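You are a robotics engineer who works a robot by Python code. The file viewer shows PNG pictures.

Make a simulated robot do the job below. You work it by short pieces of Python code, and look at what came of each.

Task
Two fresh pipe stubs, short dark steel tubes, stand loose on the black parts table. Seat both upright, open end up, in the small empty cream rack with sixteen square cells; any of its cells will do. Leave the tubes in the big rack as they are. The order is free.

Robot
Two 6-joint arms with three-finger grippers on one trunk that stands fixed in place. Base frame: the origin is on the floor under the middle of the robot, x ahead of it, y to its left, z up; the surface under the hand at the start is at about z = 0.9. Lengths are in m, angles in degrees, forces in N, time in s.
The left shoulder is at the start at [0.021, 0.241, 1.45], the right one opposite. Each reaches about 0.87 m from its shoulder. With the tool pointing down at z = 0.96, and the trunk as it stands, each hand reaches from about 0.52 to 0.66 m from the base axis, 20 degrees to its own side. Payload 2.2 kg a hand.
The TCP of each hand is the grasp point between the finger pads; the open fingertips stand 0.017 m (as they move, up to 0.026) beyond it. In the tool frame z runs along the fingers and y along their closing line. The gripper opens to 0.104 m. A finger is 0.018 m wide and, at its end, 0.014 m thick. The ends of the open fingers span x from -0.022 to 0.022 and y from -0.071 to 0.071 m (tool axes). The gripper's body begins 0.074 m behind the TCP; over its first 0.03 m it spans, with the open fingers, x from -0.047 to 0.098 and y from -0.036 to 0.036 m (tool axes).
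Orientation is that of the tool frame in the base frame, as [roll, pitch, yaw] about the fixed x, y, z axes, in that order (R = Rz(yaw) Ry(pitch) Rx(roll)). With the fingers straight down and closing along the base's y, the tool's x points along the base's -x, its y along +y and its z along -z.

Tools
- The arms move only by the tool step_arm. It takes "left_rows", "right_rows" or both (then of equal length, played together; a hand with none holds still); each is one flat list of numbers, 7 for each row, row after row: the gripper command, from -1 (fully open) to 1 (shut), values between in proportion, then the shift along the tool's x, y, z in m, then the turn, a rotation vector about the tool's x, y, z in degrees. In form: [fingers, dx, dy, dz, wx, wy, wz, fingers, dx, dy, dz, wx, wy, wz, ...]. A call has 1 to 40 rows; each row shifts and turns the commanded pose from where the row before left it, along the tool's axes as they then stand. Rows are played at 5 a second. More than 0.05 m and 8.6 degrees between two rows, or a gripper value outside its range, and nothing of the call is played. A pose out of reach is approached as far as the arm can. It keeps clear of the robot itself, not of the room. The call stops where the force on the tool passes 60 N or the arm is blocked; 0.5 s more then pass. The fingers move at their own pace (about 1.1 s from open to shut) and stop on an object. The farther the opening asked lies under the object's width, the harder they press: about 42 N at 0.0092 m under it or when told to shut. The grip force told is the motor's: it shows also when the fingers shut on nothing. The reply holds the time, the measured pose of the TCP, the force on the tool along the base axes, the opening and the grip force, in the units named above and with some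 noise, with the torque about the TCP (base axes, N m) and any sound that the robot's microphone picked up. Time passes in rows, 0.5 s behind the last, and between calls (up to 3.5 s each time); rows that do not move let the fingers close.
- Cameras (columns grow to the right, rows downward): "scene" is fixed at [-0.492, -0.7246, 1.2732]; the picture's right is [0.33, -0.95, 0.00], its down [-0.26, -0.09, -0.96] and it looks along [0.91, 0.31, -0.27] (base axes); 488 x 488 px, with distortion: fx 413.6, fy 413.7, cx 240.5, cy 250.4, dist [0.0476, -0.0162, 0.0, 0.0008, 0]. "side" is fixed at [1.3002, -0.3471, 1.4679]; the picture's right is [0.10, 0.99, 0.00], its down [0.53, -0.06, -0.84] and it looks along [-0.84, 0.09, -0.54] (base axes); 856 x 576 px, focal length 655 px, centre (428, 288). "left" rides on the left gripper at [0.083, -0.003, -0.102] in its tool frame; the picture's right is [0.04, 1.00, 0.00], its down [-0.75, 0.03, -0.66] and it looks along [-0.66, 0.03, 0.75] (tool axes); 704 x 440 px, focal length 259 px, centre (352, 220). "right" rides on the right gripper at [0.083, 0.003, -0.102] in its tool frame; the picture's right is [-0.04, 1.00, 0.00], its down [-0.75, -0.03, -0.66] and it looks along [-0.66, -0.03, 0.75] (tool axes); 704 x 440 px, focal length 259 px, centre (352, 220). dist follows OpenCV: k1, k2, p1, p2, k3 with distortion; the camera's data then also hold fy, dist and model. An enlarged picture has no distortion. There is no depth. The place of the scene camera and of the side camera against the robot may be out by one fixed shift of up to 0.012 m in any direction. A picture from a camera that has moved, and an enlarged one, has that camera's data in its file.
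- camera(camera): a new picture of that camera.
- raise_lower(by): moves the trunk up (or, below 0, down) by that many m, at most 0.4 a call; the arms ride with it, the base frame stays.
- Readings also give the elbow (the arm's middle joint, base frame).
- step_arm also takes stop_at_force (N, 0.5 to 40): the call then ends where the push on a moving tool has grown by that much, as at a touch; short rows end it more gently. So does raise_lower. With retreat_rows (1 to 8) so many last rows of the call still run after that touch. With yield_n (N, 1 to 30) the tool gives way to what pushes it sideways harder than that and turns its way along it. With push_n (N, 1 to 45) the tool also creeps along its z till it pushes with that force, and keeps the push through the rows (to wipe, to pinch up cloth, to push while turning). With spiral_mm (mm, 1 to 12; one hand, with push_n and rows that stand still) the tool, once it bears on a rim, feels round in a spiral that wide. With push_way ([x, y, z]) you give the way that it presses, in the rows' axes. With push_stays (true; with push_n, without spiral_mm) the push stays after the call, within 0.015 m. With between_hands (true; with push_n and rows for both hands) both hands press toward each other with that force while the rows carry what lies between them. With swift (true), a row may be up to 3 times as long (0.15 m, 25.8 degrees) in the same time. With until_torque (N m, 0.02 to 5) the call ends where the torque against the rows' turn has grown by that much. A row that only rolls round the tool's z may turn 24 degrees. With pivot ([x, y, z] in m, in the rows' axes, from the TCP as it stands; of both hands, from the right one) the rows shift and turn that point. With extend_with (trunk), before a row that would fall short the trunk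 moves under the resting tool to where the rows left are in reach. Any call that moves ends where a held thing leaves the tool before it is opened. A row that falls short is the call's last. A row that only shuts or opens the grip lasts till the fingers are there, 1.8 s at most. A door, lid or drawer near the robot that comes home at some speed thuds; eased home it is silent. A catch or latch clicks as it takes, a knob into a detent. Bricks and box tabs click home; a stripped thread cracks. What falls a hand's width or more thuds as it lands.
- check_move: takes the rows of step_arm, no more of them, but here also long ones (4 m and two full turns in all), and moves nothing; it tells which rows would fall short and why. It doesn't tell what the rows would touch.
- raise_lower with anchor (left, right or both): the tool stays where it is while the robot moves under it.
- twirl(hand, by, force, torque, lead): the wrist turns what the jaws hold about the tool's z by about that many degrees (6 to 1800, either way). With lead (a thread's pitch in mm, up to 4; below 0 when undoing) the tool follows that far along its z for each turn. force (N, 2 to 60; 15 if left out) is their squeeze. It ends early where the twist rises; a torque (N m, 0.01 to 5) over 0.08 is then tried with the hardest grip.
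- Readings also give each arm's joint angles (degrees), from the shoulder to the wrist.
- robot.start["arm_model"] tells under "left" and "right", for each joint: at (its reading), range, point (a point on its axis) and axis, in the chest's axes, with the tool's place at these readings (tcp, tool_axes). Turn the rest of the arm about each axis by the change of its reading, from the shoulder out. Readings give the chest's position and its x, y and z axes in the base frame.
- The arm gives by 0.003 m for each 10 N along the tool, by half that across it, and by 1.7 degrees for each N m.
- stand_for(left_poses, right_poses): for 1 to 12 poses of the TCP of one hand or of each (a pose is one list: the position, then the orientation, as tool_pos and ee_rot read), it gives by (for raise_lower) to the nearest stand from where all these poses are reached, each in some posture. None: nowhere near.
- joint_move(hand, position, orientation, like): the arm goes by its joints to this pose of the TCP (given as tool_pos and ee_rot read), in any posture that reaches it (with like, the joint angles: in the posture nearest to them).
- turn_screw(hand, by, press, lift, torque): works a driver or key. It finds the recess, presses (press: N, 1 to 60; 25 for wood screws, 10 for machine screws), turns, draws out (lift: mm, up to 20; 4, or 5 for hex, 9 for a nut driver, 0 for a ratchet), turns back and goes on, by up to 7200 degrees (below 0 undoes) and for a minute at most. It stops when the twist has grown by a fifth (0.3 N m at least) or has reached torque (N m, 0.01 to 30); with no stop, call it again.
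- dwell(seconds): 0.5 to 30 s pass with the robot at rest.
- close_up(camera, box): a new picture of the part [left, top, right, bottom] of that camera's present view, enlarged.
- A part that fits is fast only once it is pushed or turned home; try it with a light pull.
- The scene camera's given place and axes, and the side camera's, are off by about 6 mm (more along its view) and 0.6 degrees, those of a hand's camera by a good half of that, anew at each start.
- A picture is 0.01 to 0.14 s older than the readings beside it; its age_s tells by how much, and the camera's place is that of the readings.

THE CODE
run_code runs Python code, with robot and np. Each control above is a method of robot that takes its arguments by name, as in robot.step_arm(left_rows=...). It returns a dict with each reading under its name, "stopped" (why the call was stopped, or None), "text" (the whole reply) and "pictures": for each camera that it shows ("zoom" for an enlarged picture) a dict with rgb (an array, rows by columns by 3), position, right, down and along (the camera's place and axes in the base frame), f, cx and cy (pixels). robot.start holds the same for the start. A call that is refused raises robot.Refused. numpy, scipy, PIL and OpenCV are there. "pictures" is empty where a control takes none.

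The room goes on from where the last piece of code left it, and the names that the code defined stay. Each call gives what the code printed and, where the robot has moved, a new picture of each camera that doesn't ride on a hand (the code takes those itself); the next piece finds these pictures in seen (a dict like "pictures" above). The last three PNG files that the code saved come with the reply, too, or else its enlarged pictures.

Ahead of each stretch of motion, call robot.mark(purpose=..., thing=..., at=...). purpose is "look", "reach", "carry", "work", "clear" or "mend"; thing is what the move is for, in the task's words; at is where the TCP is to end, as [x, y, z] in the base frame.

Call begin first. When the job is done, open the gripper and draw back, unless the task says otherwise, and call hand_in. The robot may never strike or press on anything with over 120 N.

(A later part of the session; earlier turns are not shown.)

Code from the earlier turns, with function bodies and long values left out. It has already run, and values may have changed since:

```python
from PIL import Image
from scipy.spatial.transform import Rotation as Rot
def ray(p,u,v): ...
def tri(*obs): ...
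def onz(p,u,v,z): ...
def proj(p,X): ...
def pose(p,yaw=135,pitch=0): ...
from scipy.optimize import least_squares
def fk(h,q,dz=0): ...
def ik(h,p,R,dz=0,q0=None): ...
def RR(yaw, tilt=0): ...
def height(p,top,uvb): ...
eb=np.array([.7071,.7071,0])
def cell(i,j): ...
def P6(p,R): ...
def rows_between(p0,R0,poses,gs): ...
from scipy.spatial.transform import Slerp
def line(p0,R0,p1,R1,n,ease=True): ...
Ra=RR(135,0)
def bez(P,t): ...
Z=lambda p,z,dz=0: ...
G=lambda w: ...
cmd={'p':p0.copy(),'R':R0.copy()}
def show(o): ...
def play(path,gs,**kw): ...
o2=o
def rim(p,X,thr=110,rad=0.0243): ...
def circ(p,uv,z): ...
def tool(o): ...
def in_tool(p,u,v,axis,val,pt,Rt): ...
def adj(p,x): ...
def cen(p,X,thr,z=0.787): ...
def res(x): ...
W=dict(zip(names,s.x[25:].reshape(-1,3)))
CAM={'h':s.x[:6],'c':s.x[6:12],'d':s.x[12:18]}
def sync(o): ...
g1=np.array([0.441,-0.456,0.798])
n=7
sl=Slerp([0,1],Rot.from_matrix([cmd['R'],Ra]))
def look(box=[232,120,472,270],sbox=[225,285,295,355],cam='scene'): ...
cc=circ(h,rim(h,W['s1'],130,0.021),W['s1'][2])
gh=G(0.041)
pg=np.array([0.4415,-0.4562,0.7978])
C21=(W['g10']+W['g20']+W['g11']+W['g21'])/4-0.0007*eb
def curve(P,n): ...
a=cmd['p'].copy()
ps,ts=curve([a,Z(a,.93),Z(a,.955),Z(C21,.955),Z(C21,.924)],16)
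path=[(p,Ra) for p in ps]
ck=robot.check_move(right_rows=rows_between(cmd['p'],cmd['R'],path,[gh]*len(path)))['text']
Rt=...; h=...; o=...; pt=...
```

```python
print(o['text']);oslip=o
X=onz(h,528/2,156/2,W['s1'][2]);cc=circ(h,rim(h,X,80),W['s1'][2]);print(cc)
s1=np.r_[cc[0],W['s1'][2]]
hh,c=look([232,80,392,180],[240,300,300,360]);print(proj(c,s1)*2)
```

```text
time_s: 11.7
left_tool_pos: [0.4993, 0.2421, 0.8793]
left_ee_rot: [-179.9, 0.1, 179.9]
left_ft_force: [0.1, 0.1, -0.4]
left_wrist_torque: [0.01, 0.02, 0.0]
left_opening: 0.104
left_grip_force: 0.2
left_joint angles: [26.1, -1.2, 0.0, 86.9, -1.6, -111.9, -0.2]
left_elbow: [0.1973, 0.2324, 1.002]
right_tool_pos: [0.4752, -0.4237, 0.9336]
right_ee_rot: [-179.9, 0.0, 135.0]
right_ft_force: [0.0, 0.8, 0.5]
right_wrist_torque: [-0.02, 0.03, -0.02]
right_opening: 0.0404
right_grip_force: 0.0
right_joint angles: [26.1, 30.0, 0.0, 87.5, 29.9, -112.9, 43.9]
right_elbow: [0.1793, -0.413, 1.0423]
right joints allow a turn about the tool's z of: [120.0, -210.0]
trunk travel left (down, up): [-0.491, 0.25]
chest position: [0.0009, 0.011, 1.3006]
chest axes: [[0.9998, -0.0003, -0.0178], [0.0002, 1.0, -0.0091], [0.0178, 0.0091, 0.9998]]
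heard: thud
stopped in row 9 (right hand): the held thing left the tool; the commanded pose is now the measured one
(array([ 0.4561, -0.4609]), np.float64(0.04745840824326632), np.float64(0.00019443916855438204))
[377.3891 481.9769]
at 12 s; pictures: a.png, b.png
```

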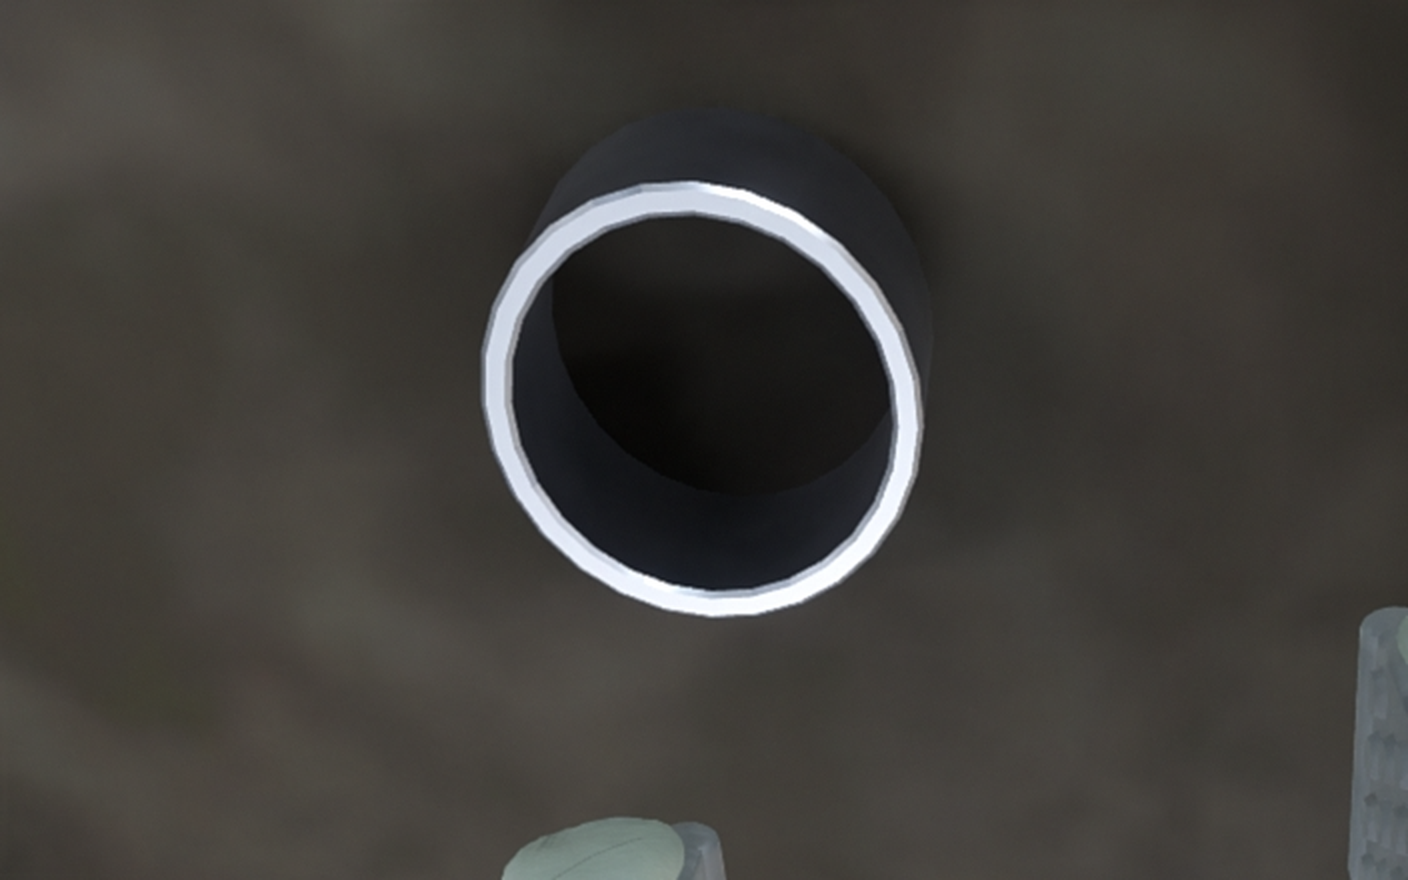

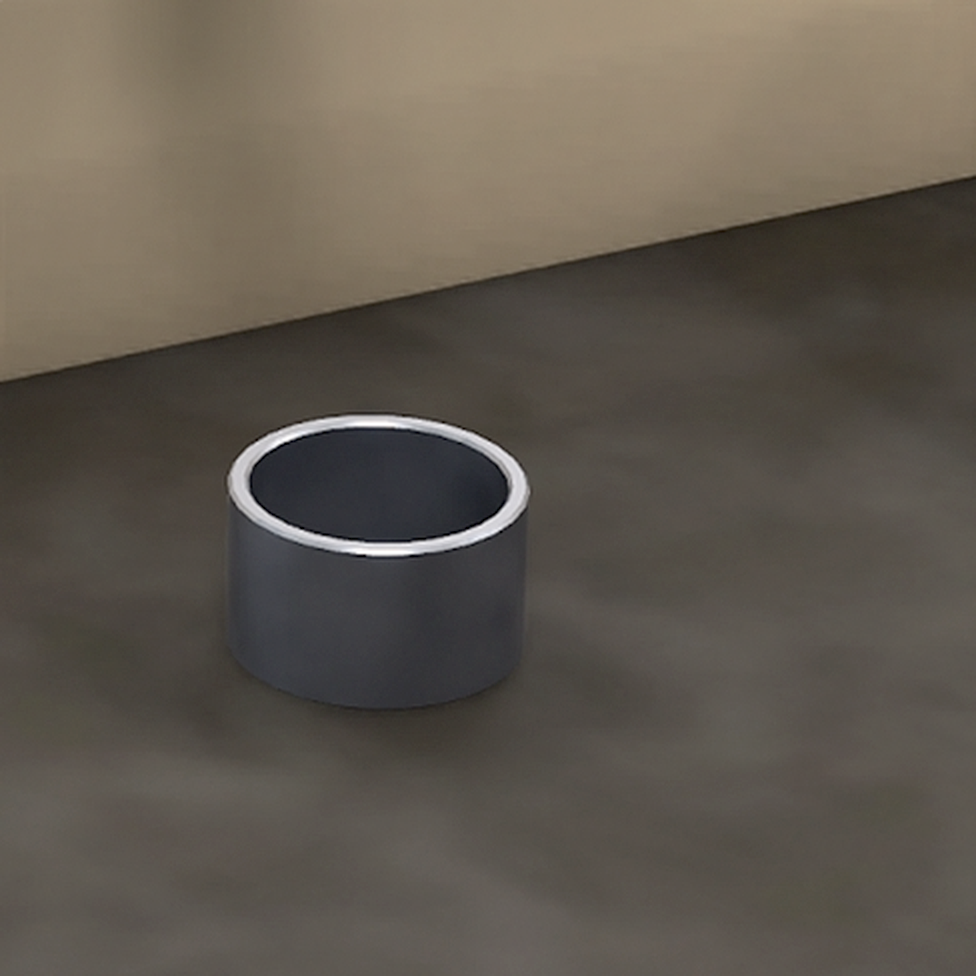

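```python
pt,Rt=tool(oslip)
for nm,x,uv in (('L distal',.009,[(492,487),(536,375)]),('L distal far',-.009,[(512,598),(552,480)]),('R distal',.022,[(905,372),(857,268)]),('R distal far',.004,[(897,505),(850,388)]),('L mid',.009,[(415,685),(482,530)]),('R mid',.022,[(975,560),(915,412)]),('L back',.006,[(428,395)]),('R back',.019,[(973,280)])):
    print(nm,[in_tool(h,u/2,v/2,0,x,pt,Rt) for u,v in uv])
a=robot.close_up(camera='right',box=[250,135,470,275])['pictures']['zoom']
b=robot.close_up(camera='side',box=[250,245,390,340])['pictures']['zoom']
d=robot.close_up(camera='side',box=[670,250,810,345])['pictures']['zoom']
Image.fromarray(a['rgb']).resize((1408,880),Image.LANCZOS).point(lambda v:int(255*(v/255)**0.7)).save('a.png')
Image.fromarray(b['rgb']).resize((1284,864),Image.LANCZOS).save('b.png');Image.fromarray(d['rgb']).resize((1284,864),Image.LANCZOS).save('c.png')
```

```text
L distal [array([ 0.009 , -0.0235,  0.0009]), array([ 0.009 , -0.0212,  0.0236])]
L distal far [array([-0.009 , -0.0244,  0.0027]), array([-0.009 , -0.0219,  0.0261])]
R distal [array([ 0.022,  0.02 , -0.   ]), array([0.022 , 0.0176, 0.0226])]
R distal far [array([0.004 , 0.0206, 0.0015]), array([0.004 , 0.0178, 0.0257])]
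L mid [array([ 0.009 , -0.0265, -0.0282]), array([ 0.009 , -0.0236, -0.0065])]
R mid [array([ 0.022 ,  0.0217, -0.0287]), array([ 0.022 ,  0.02  , -0.0072])]
L back [array([ 0.006 , -0.0355,  0.0247])]
R back [array([0.019 , 0.0314, 0.0243])]
at 12 s; pictures: a.png, b.png, c.png
```

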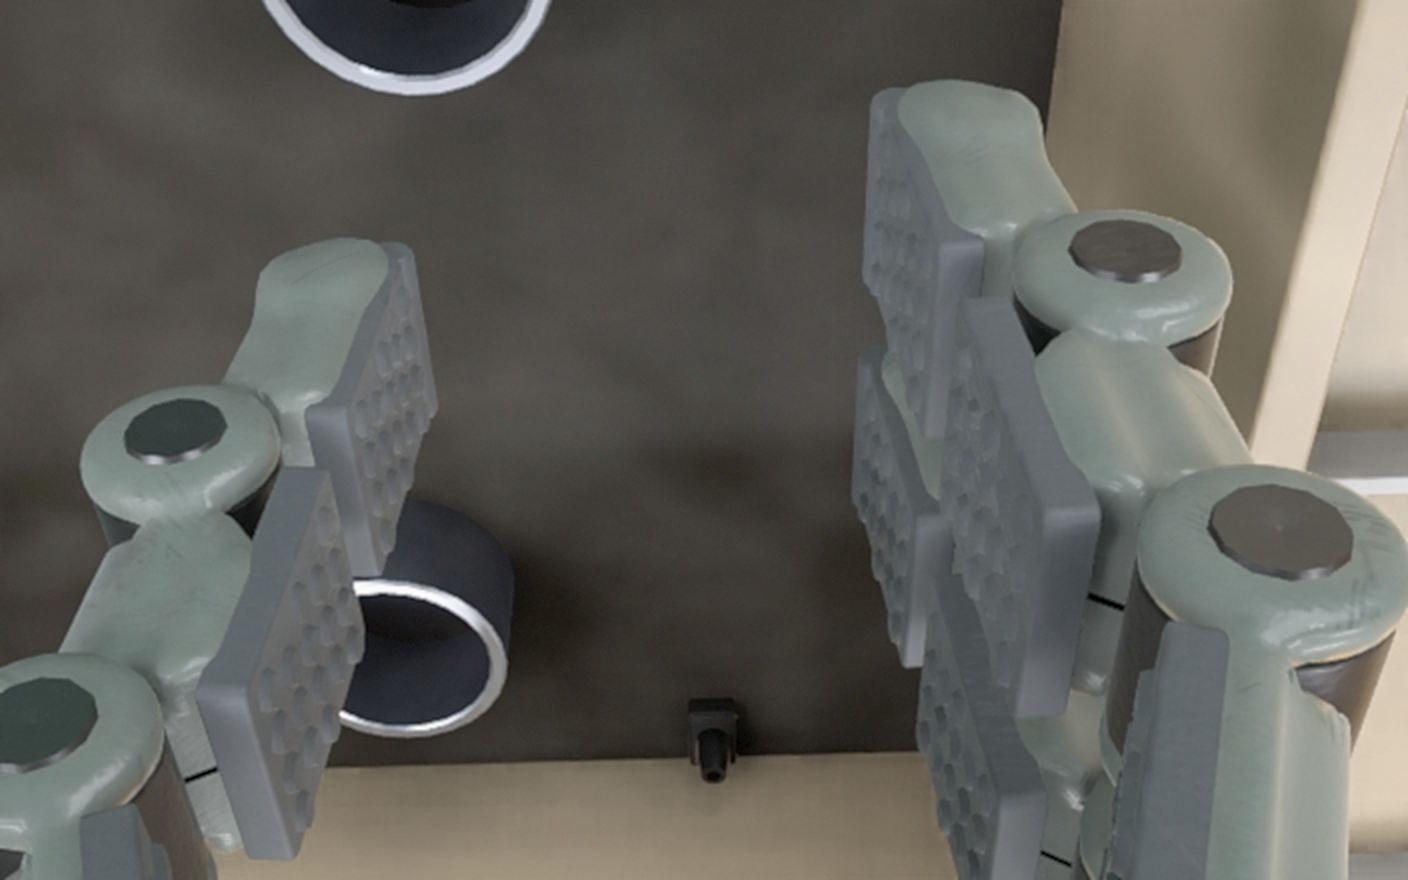

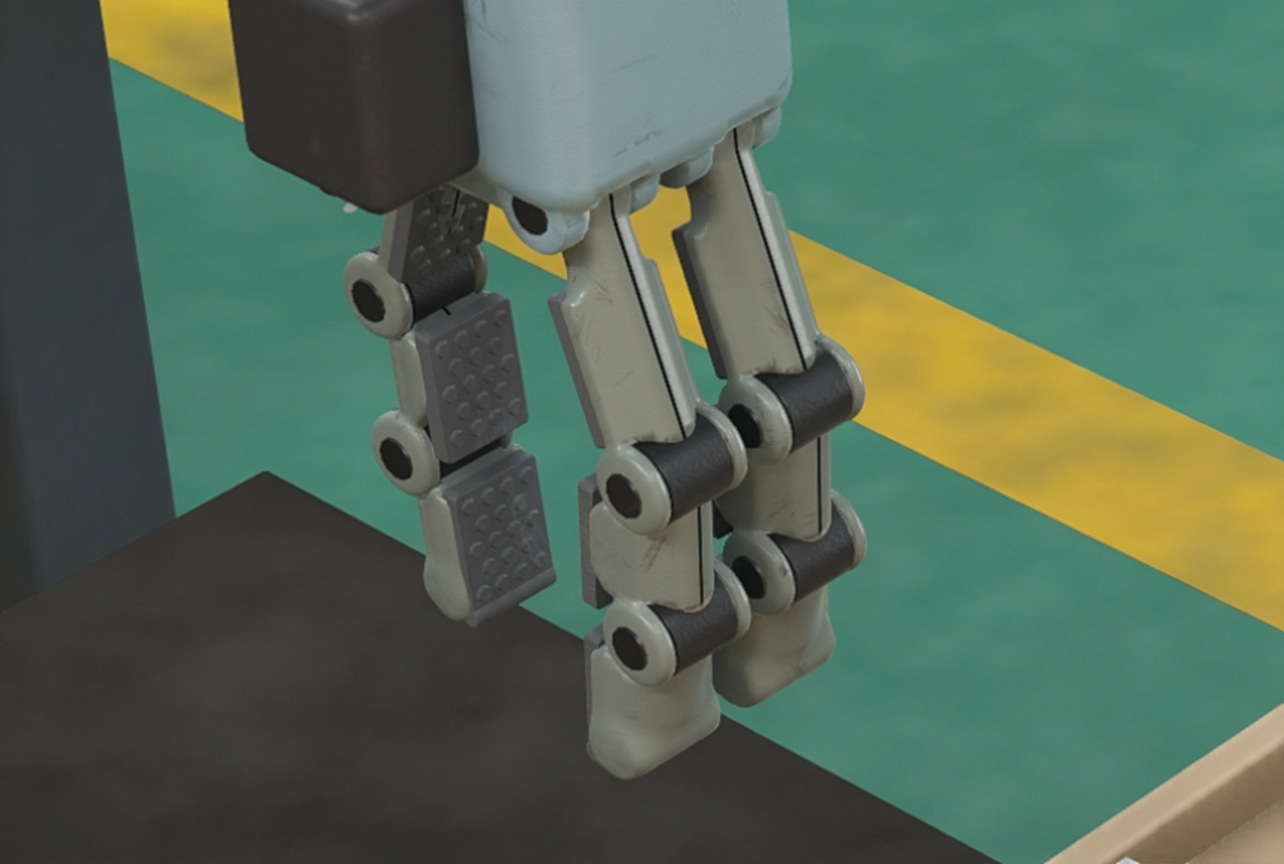

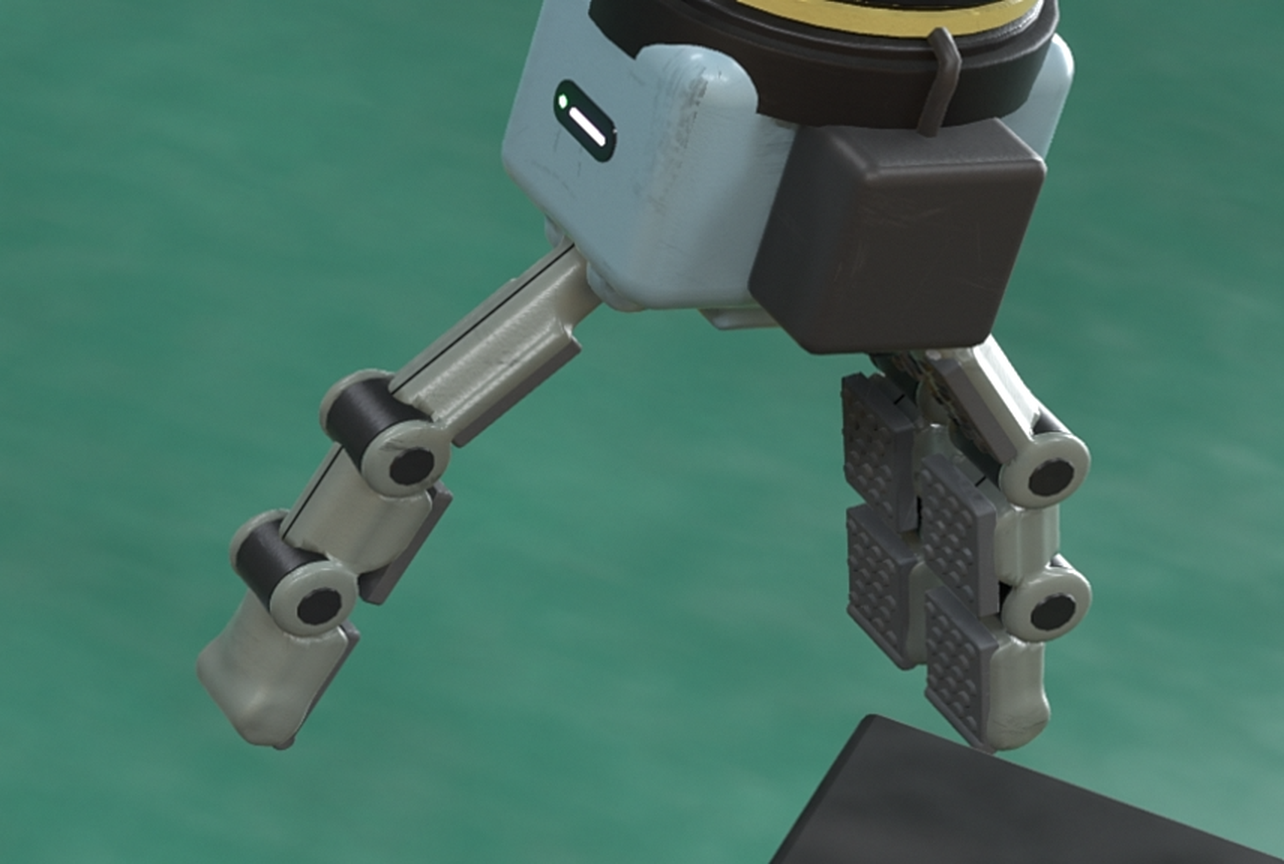

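```python
sync(oslip);Rc=RR(225)
tg=Z(s1+0.001*eb,0.803);a=cmd['p'].copy()
ps,ts=curve([a,Z(tg,0.93),Z(tg,0.89),tg],17)
path=[(p,RR(135+90*t)) for p,t in zip(ps,ts)]
gs=G(0.041+(0.072-0.041)*np.clip(np.arange(1,18)/6,0,1))
ck=robot.check_move(right_rows=rows_between(cmd['p'],cmd['R'],path,gs))['text'];print(ck)
if ck.startswith('every'):
    robot.mark(purpose='mend',thing='near pipe stub',at=Z(tg,0.791).tolist())
    o=play(path,gs)
    h,c=look(sbox=[228,283,298,353]);pt,Rt=tool(o)
    cc=circ(h,rim(h,s1,130,0.021),s1[2]);print(cc,Rt.T@(np.r_[cc[0],s1[2]]-pt))
```

```text
every row is in reach
{'stopped': None, 'time_s': 15.4, 'right_tool_pos': [0.4574, -0.4622, 0.8044], 'right_ee_rot': [-180.0, 0.0, -135.1], 'right_ft_force': [0.8, 0.0, 0.2], 'right_wrist_torque': [-0.01, 0.01, 0.01], 'right_opening': 0.0724, 'right_grip_force': 0.0, 'right_joint angles': [19.7, 28.9, 0.0, 71.5, 27.7, -92.5, -53.7], 'right_elbow': [0.152, -0.4063, 1.0261], 'left_tool_pos': [0.4988, 0.2418, 0.8797], 'left_ft_force': [-0.5, -0.3, 0.5]}
(array([ 0.4578, -0.4614]), np.float64(0.04733445362538598), np.float64(0.00017013427837495596)) [-0.0008  0.0003  0.018 ]
at 15 s; pictures: scene, side, a.png, b.png
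```

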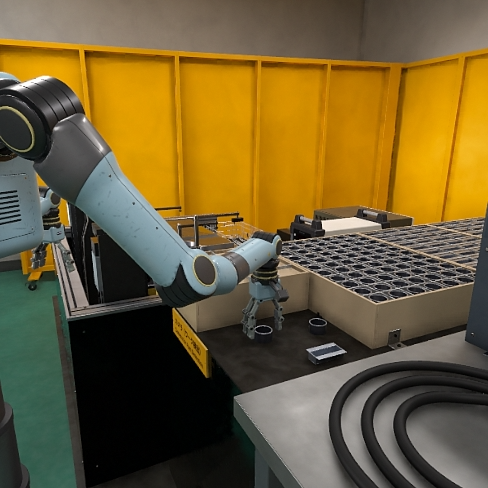

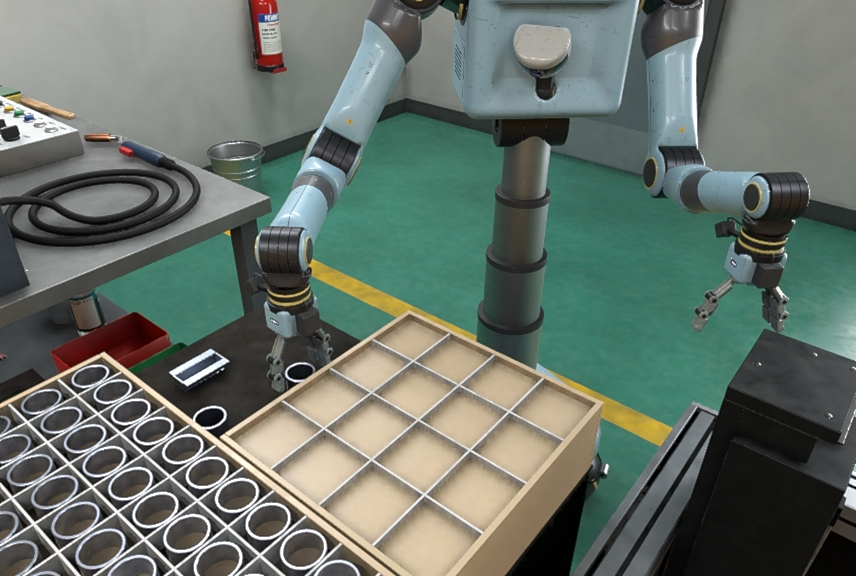

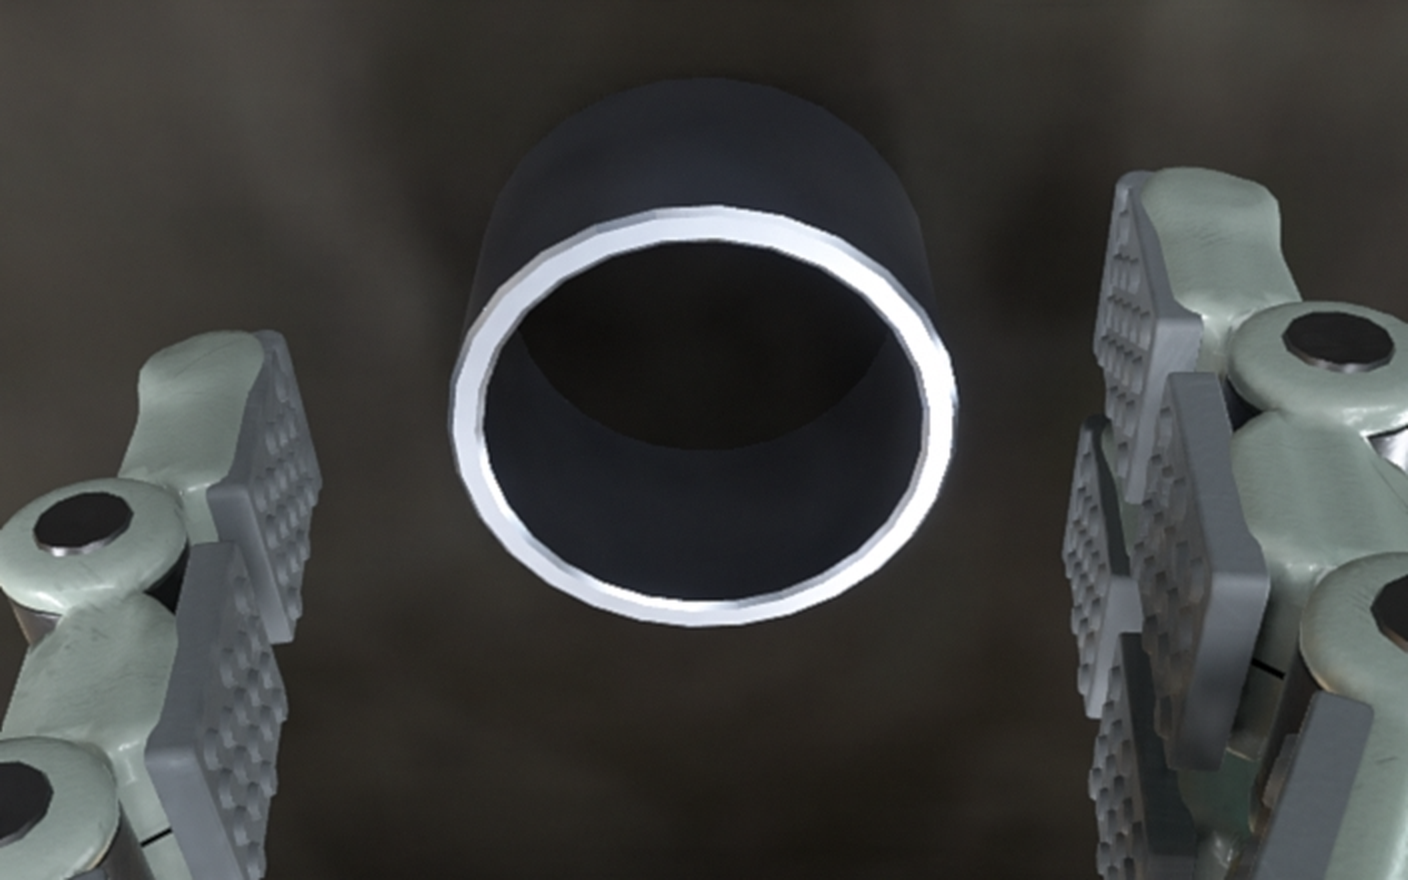

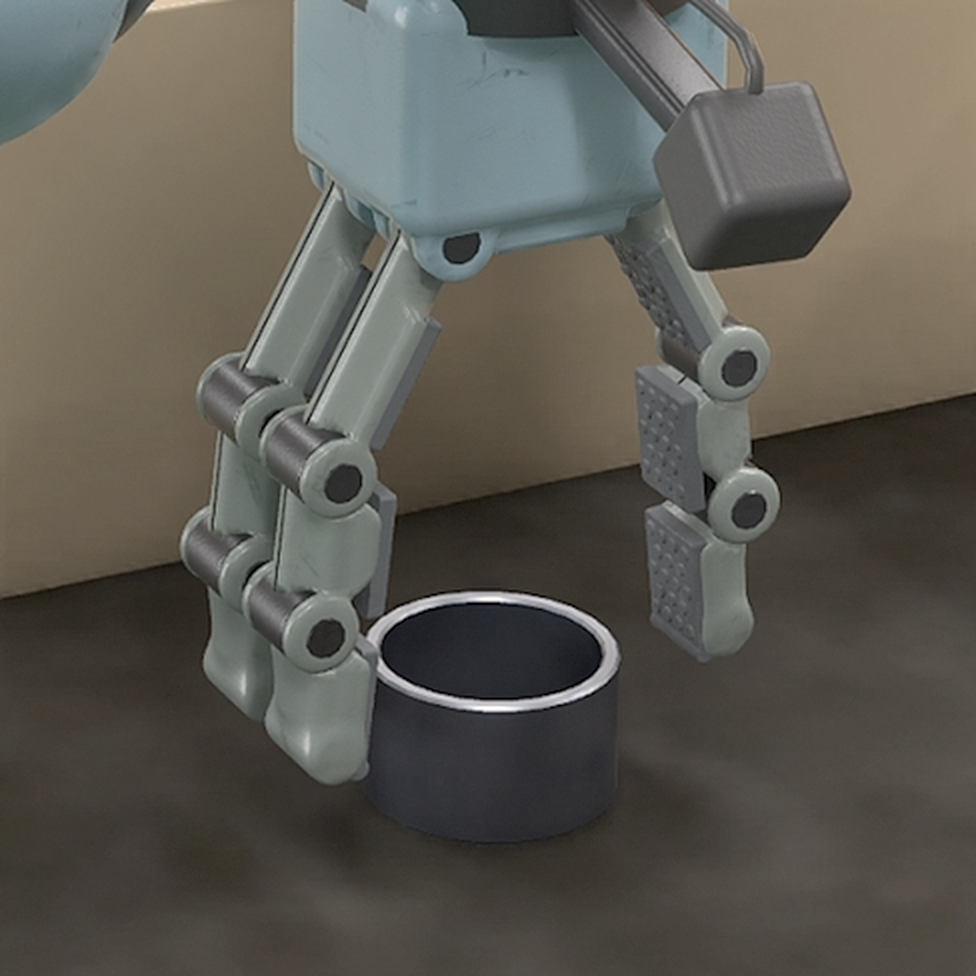

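```python
def stub_in_tool(h,o,guess,thr=130,D=0.0476):
    pt,Rt=tool(o);uv=rim(h,pt+Rt@np.array(guess),thr,0.0195)[::4]
    rays=[ray(h,u,v) for u,v in uv];oo=Rt.T@(rays[0][0]-pt);dd=np.array([Rt.T@d for _,d in rays])
    def f(x):
        nrm=np.array([x[3],x[4],1]);t=((x[:3]-oo)@nrm)/(dd@nrm);return np.linalg.norm(oo+dd*t[:,None]-x[:3],axis=1)-D/2
    s=least_squares(f,list(guess)+[0,0],loss='soft_l1',f_scale=.0002,x_scale=[.001]*3+[.05]*2,gtol=1e-14);return s.x,np.std(s.fun)
sync(o);a=cmd['p'].copy();pg=Z(a+cmd['R']@[-0.0005,0.001,0],0.791)
o=play([(a+(pg-a)*t,Rc) for t in (.3,.75,1,1,1)],[G(0.072),G(0.066),G(0.06),1,1]);og1=o
h,c=look(sbox=[228,283,298,353]);print(stub_in_tool(h,o,[0,-.001,.005]))
Image.open('b.png').save('c.png')
robot.mark(purpose='carry',thing='near pipe stub',at=Z(C21,.8995).tolist())
o=play([(pg+[0,0,z],Rc) for z in (.003,.009,.015)],1)
h,c=look(sbox=[228,283,298,353]);print(stub_in_tool(h,o,[0,-.001,.005]))
```

```text
{'stopped': None, 'time_s': 17.3, 'right_tool_pos': [0.4572, -0.4604, 0.7906], 'right_ee_rot': [-179.9, 0.3, -135.2], 'right_ft_force': [-0.3, 0.2, 0.4], 'right_wrist_torque': [0.02, 0.01, 0.0], 'right_opening': 0.0465, 'right_grip_force': 40.9, 'right_joint angles': [19.7, 28.2, 0.0, 69.6, 27.3, -90.6, -54.3], 'right_elbow': [0.1497, -0.4043, 1.023], 'left_tool_pos': [0.4988, 0.2418, 0.8797], 'left_ft_force': [-0.4, 0.3, -0.1]}
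(array([-0.0061, -0.0019,  0.0126, -0.0893, -0.0127]), np.float64(0.0015263622974251011))
{'stopped': None, 'time_s': 18.3, 'right_tool_pos': [0.4565, -0.4601, 0.807], 'right_ee_rot': [-179.8, 0.3, -135.2], 'right_ft_force': [0.7, -0.5, -0.6], 'right_wrist_torque': [-0.01, 0.01, 0.0], 'right_opening': 0.0465, 'right_grip_force': 41.0, 'right_joint angles': [19.7, 29.0, 0.0, 72.0, 28.0, -92.8, -53.4], 'right_elbow': [0.149, -0.4085, 1.0232], 'left_tool_pos': [0.4988, 0.2418, 0.8797], 'left_ft_force': [0.2, 0.6, -0.1]}
(array([-0.0068, -0.0038,  0.0134, -0.0856, -0.0069]), np.float64(0.0015596818843021023))
at 18 s; pictures: scene, side, c.png, a.png, b.png
```

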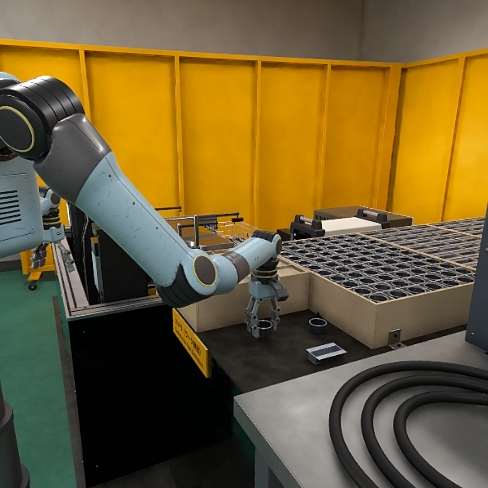

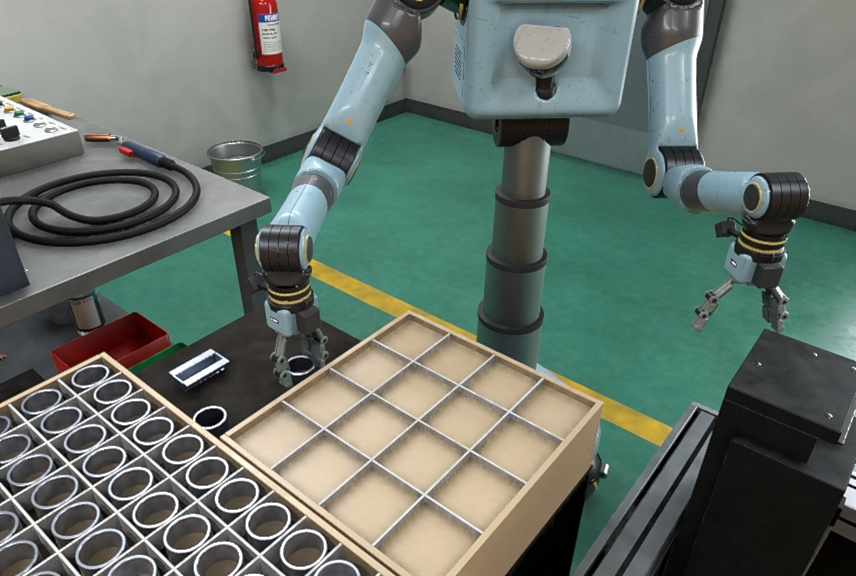

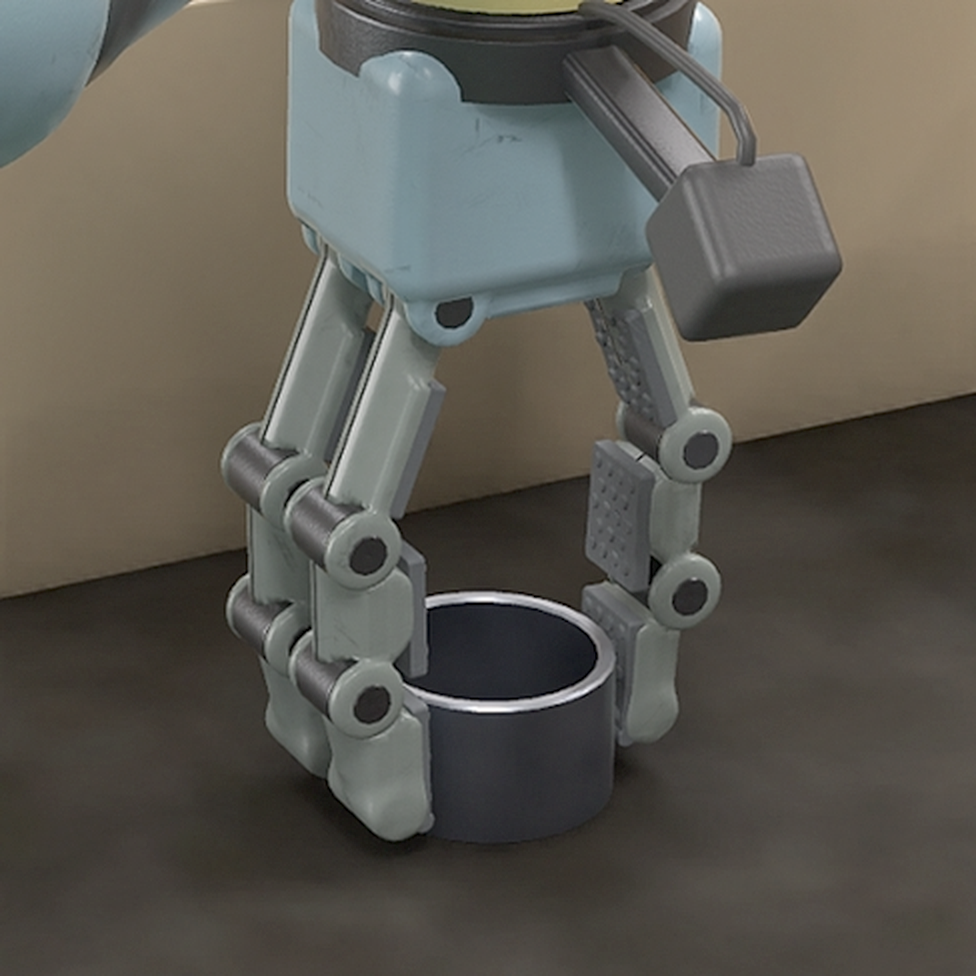

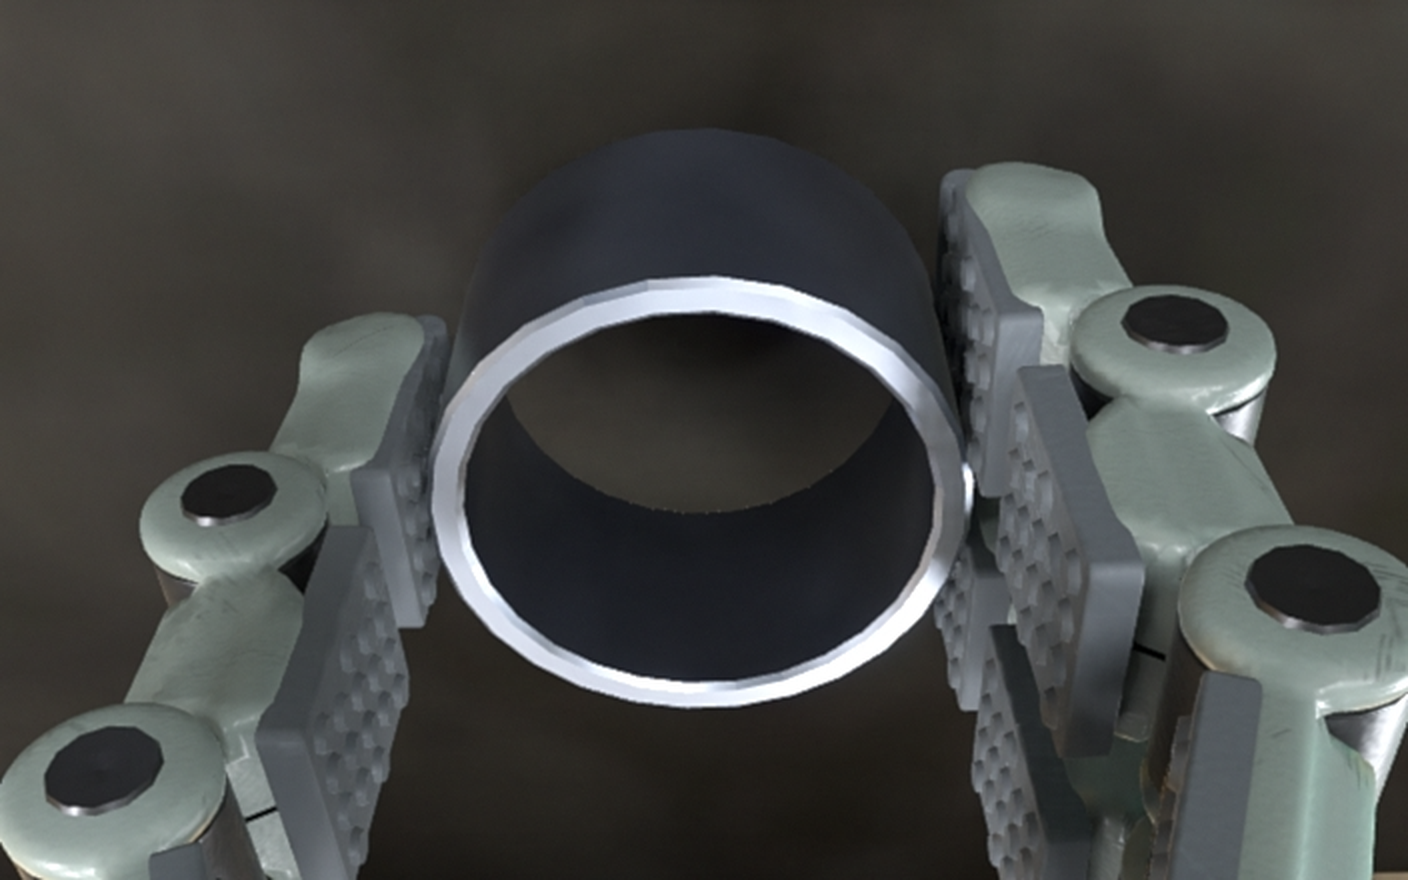

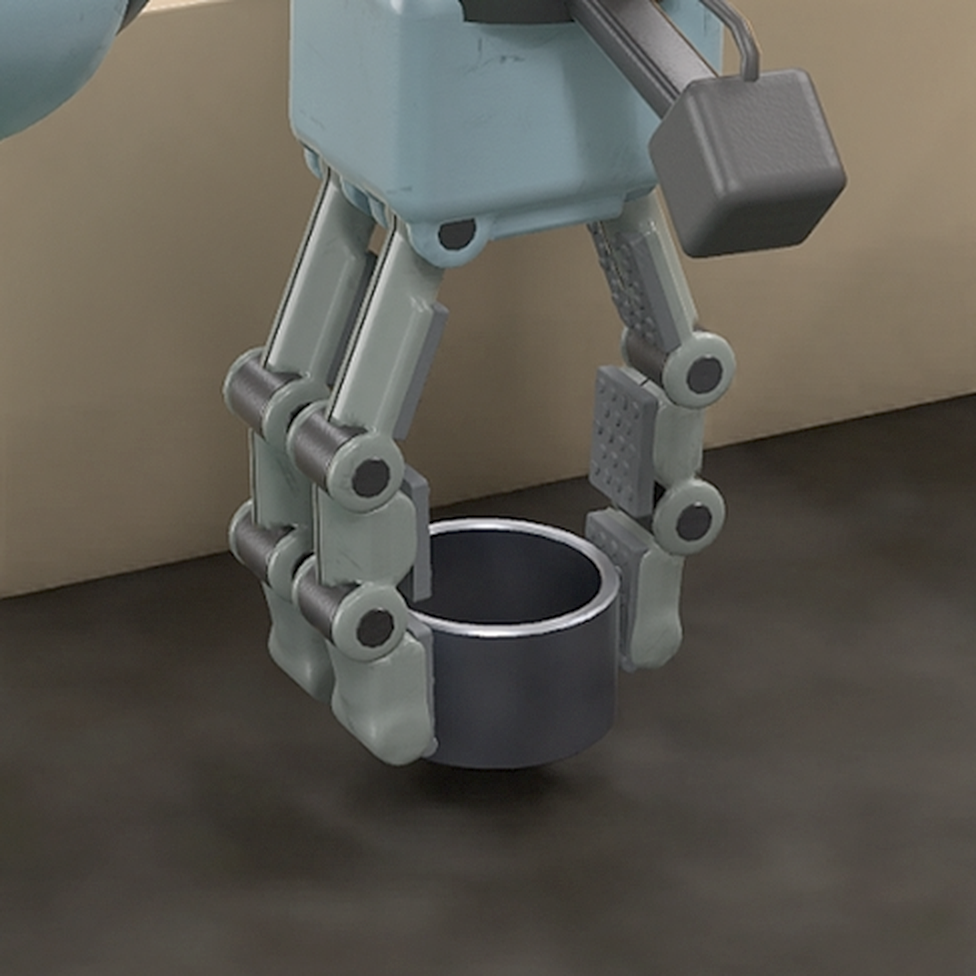

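```python
hheld=h
sync(o);a=cmd['p'].copy()
ps,ts=curve([a,Z(a,.925),Z(a,.95),Z(C21,.95),Z(C21,.917)],18)
path=[(p,Rc) for p in ps]
ck=robot.check_move(right_rows=rows_between(cmd['p'],cmd['R'],path,[1]*len(path)))['text'];print(ck)
if ck.startswith('every'):
    o=play(path,1)
    h,c=look([232,120,472,270],[300,310,450,411],'side');pt,Rt=tool(o);print(C21,Rt.T@(C21-pt))
    Image.fromarray(robot.camera(camera='right')['pictures']['right']['rgb']).resize((1408,880),Image.LANCZOS).save('c.png')
```

```text
every row is in reach
{'stopped': None, 'time_s': 22.1, 'right_tool_pos': [0.5601, -0.3458, 0.9152], 'right_ee_rot': [180.0, -0.2, -134.7], 'right_ft_force': [0.0, 0.8, -1.2], 'right_wrist_torque': [0.02, -0.03, 0.0], 'right_opening': 0.0465, 'right_grip_force': 40.8, 'right_joint angles': [39.5, 13.4, 0.0, 68.4, 11.3, -107.7, -50.3], 'right_elbow': [0.2553, -0.3204, 1.0544], 'left_tool_pos': [0.4988, 0.2417, 0.8797], 'left_ft_force': [0.7, -0.4, 0.1]}
[ 0.5612 -0.3444  0.8786] [-0.0019  0.0002  0.0366]
at 22 s; pictures: scene, side, a.png, b.png, c.png
```

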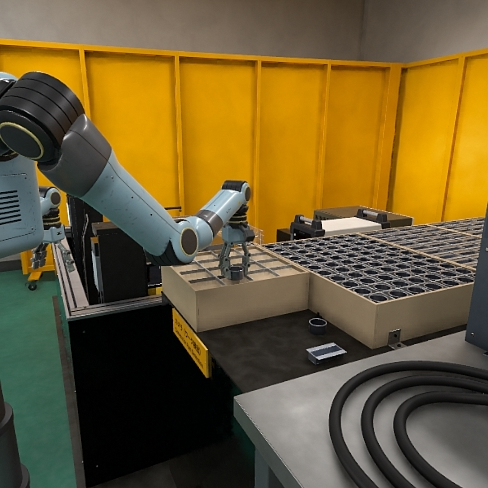

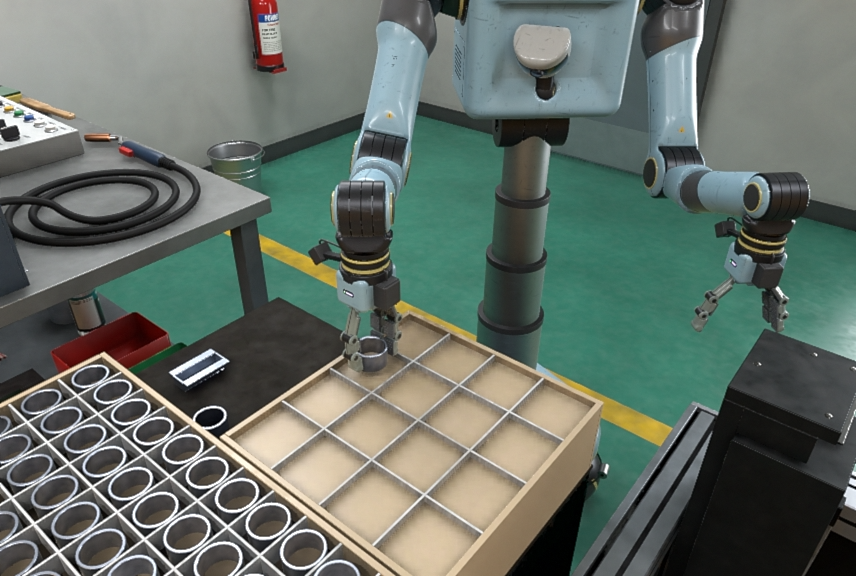

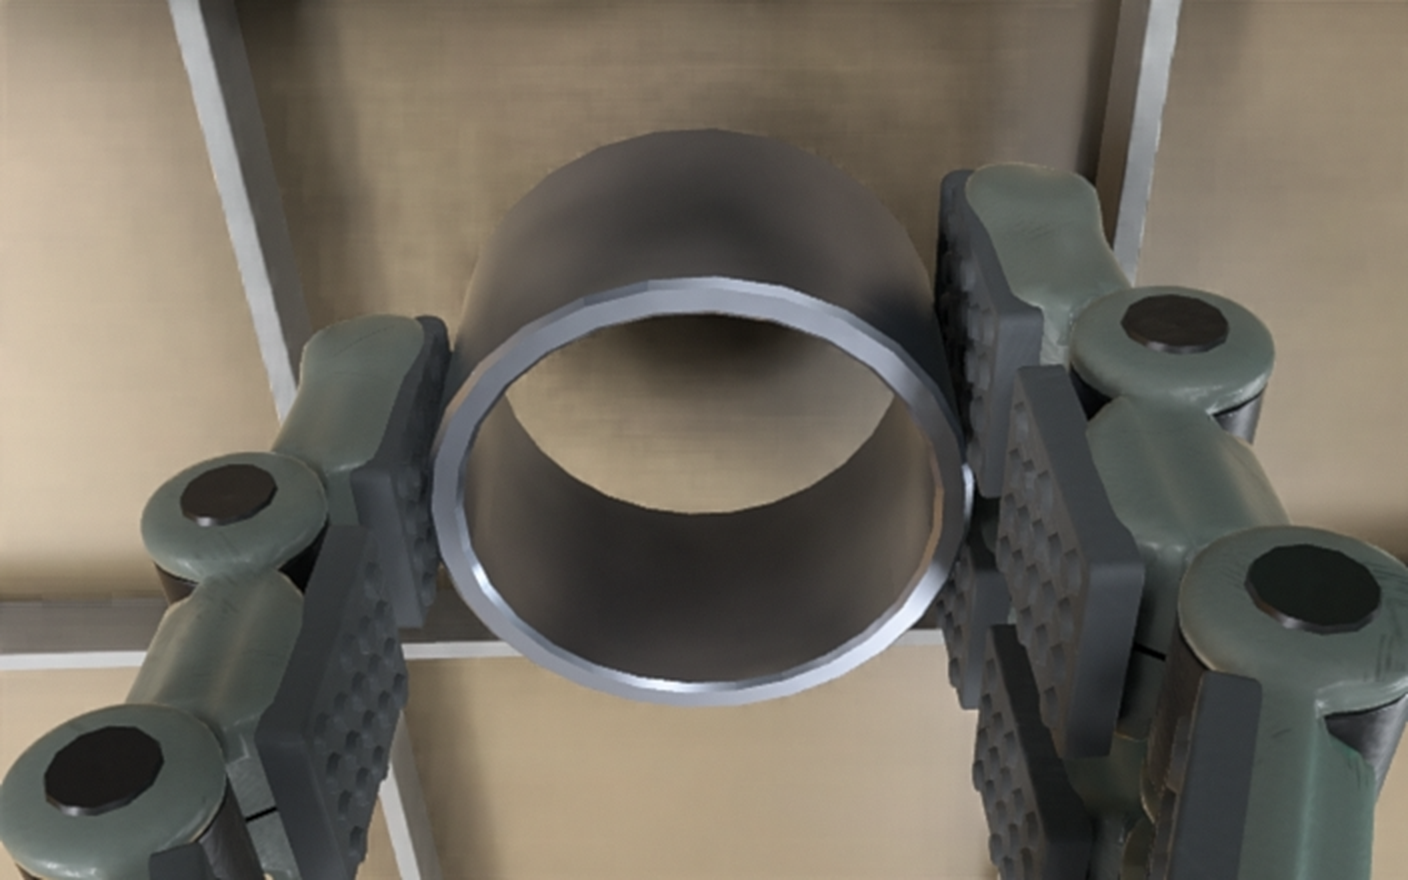

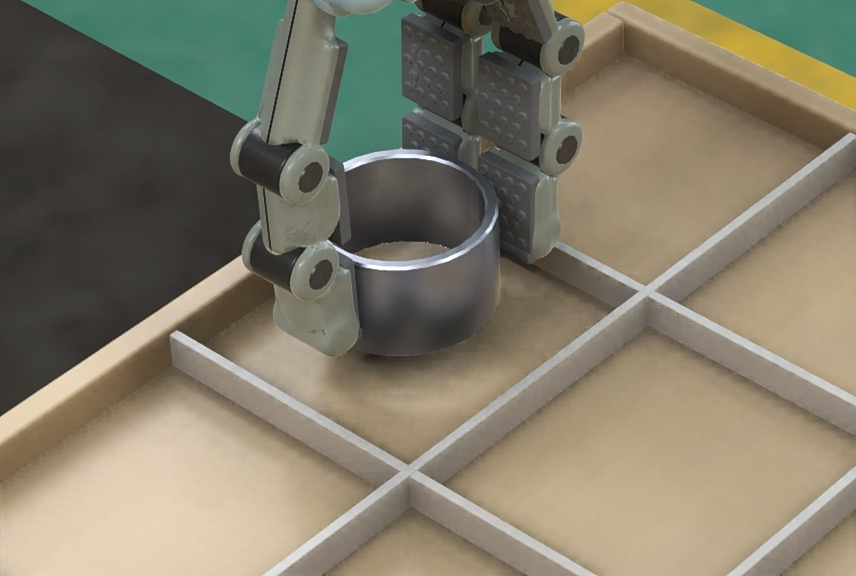

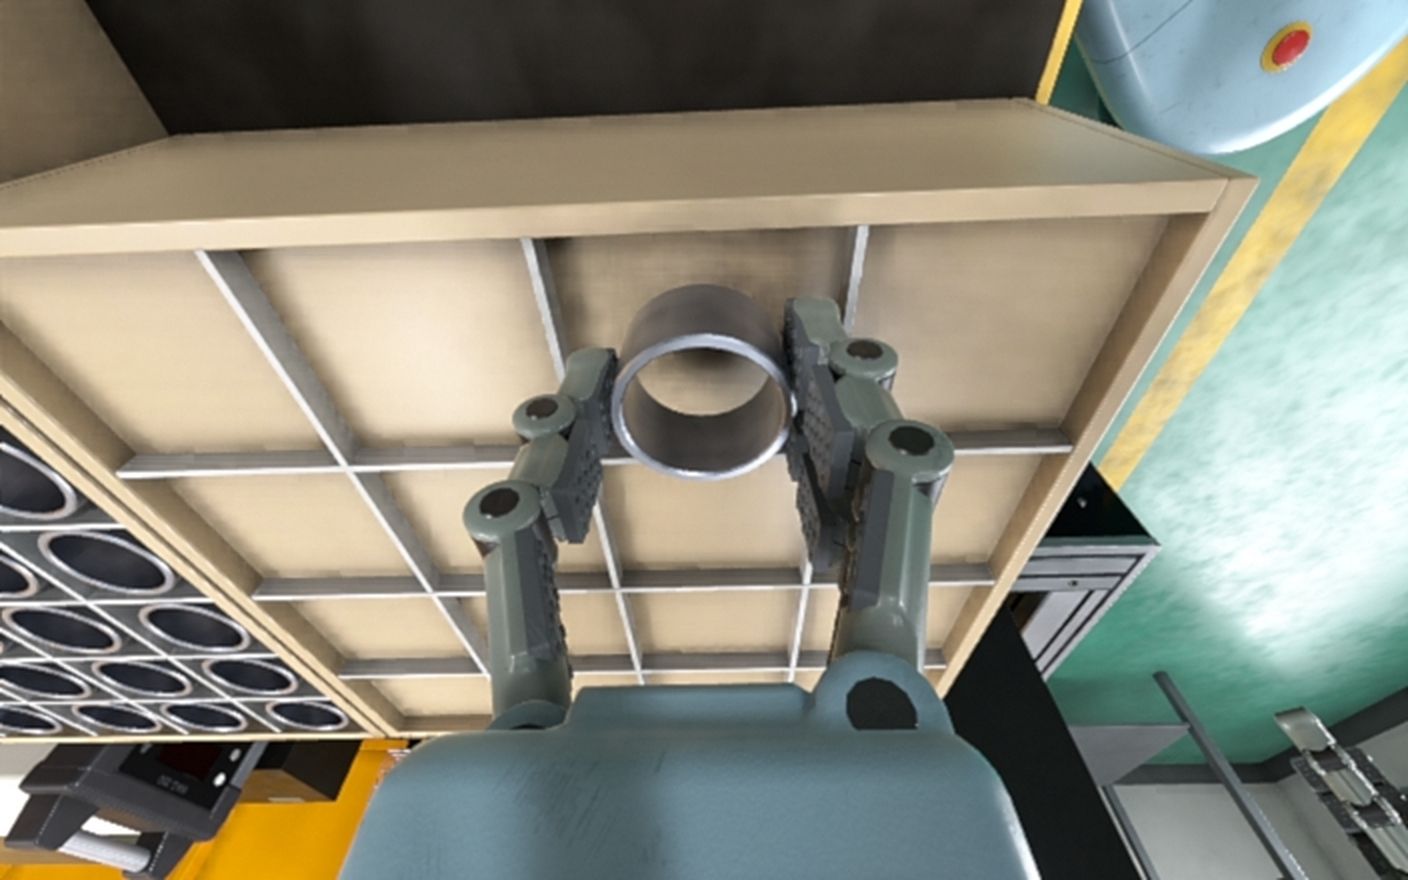

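```python
zt=pt[2]-0.8786
print('left divider inner',[in_tool(h,u/2,v/2,2,zt,pt,Rt) for u,v in ((203,0),(297,385))])
print('right divider inner',[in_tool(h,u/2,v/2,2,zt,pt,Rt) for u,v in ((1150,0),(1113,250))])
print('far divider inner',in_tool(h,450/2,643/2,2,zt,pt,Rt))
print('finger backs',in_tool(h,302/2,355/2,0,.006,pt,Rt),in_tool(h,1098/2,200/2,0,.019,pt,Rt))
```

```text
left divider inner [array([ 0.0357, -0.0428,  0.0366]), array([-0.0046, -0.0434,  0.0366])]
right divider inner [array([0.0321, 0.0404, 0.0366]), array([0.0075, 0.0404, 0.0366])]
far divider inner [-0.0425 -0.033   0.0366]
finger backs [ 0.006  -0.0383  0.0255] [0.019  0.0353 0.0251]
at 22 s; pictures: none, as the robot has not moved
```

```python
sync(o);a=cmd['p'].copy();e=a+0.0015*eb
o=play([(Z(e,z),Rc) for z in (.911,.907,.9035,.901,.8995,.898,.8968,.8956)],1,stop_at_force=4)
print(o['text'][-250:])
h,c=look([232,120,472,270],[320,320,430,394],'side')
```

```text
{'stopped': "stopped in row 6 (right hand): the force on the tool changed by as much as was asked; the commanded pose now lies on the row's line, as far along as the tool got", 'time_s': 23.9, 'right_tool_pos': [0.5625, -0.3432, 0.9015], 'right_ee_rot': [-179.9, 0.1, -135.4], 'right_ft_force': [0.4, -0.2, 0.8], 'right_wrist_torque': [0.02, 0.03, 0.03], 'right_opening': 0.0465, 'right_grip_force': 41.2, 'right_joint angles': [39.0, 13.1, 0.0, 67.0, 11.2, -105.3, -49.9], 'right_elbow': [0.2526, -0.3212, 1.0517], 'left_tool_pos': [0.4987, 0.2418, 0.8797], 'left_ft_force': [0.2, -0.6, 0.1]}

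chest axes: [[0.9999, -0.0001, -0.0173], [0.0, 1.0, -0.0086], [0.0173, 0.0086, 0.9998]]
stopped in row 6 (right hand): the force on the tool changed by as much as was asked; the commanded pose now lies on the row's line, as far along as the tool got
at 24 s; pictures: scene, side, a.png, b.png
```

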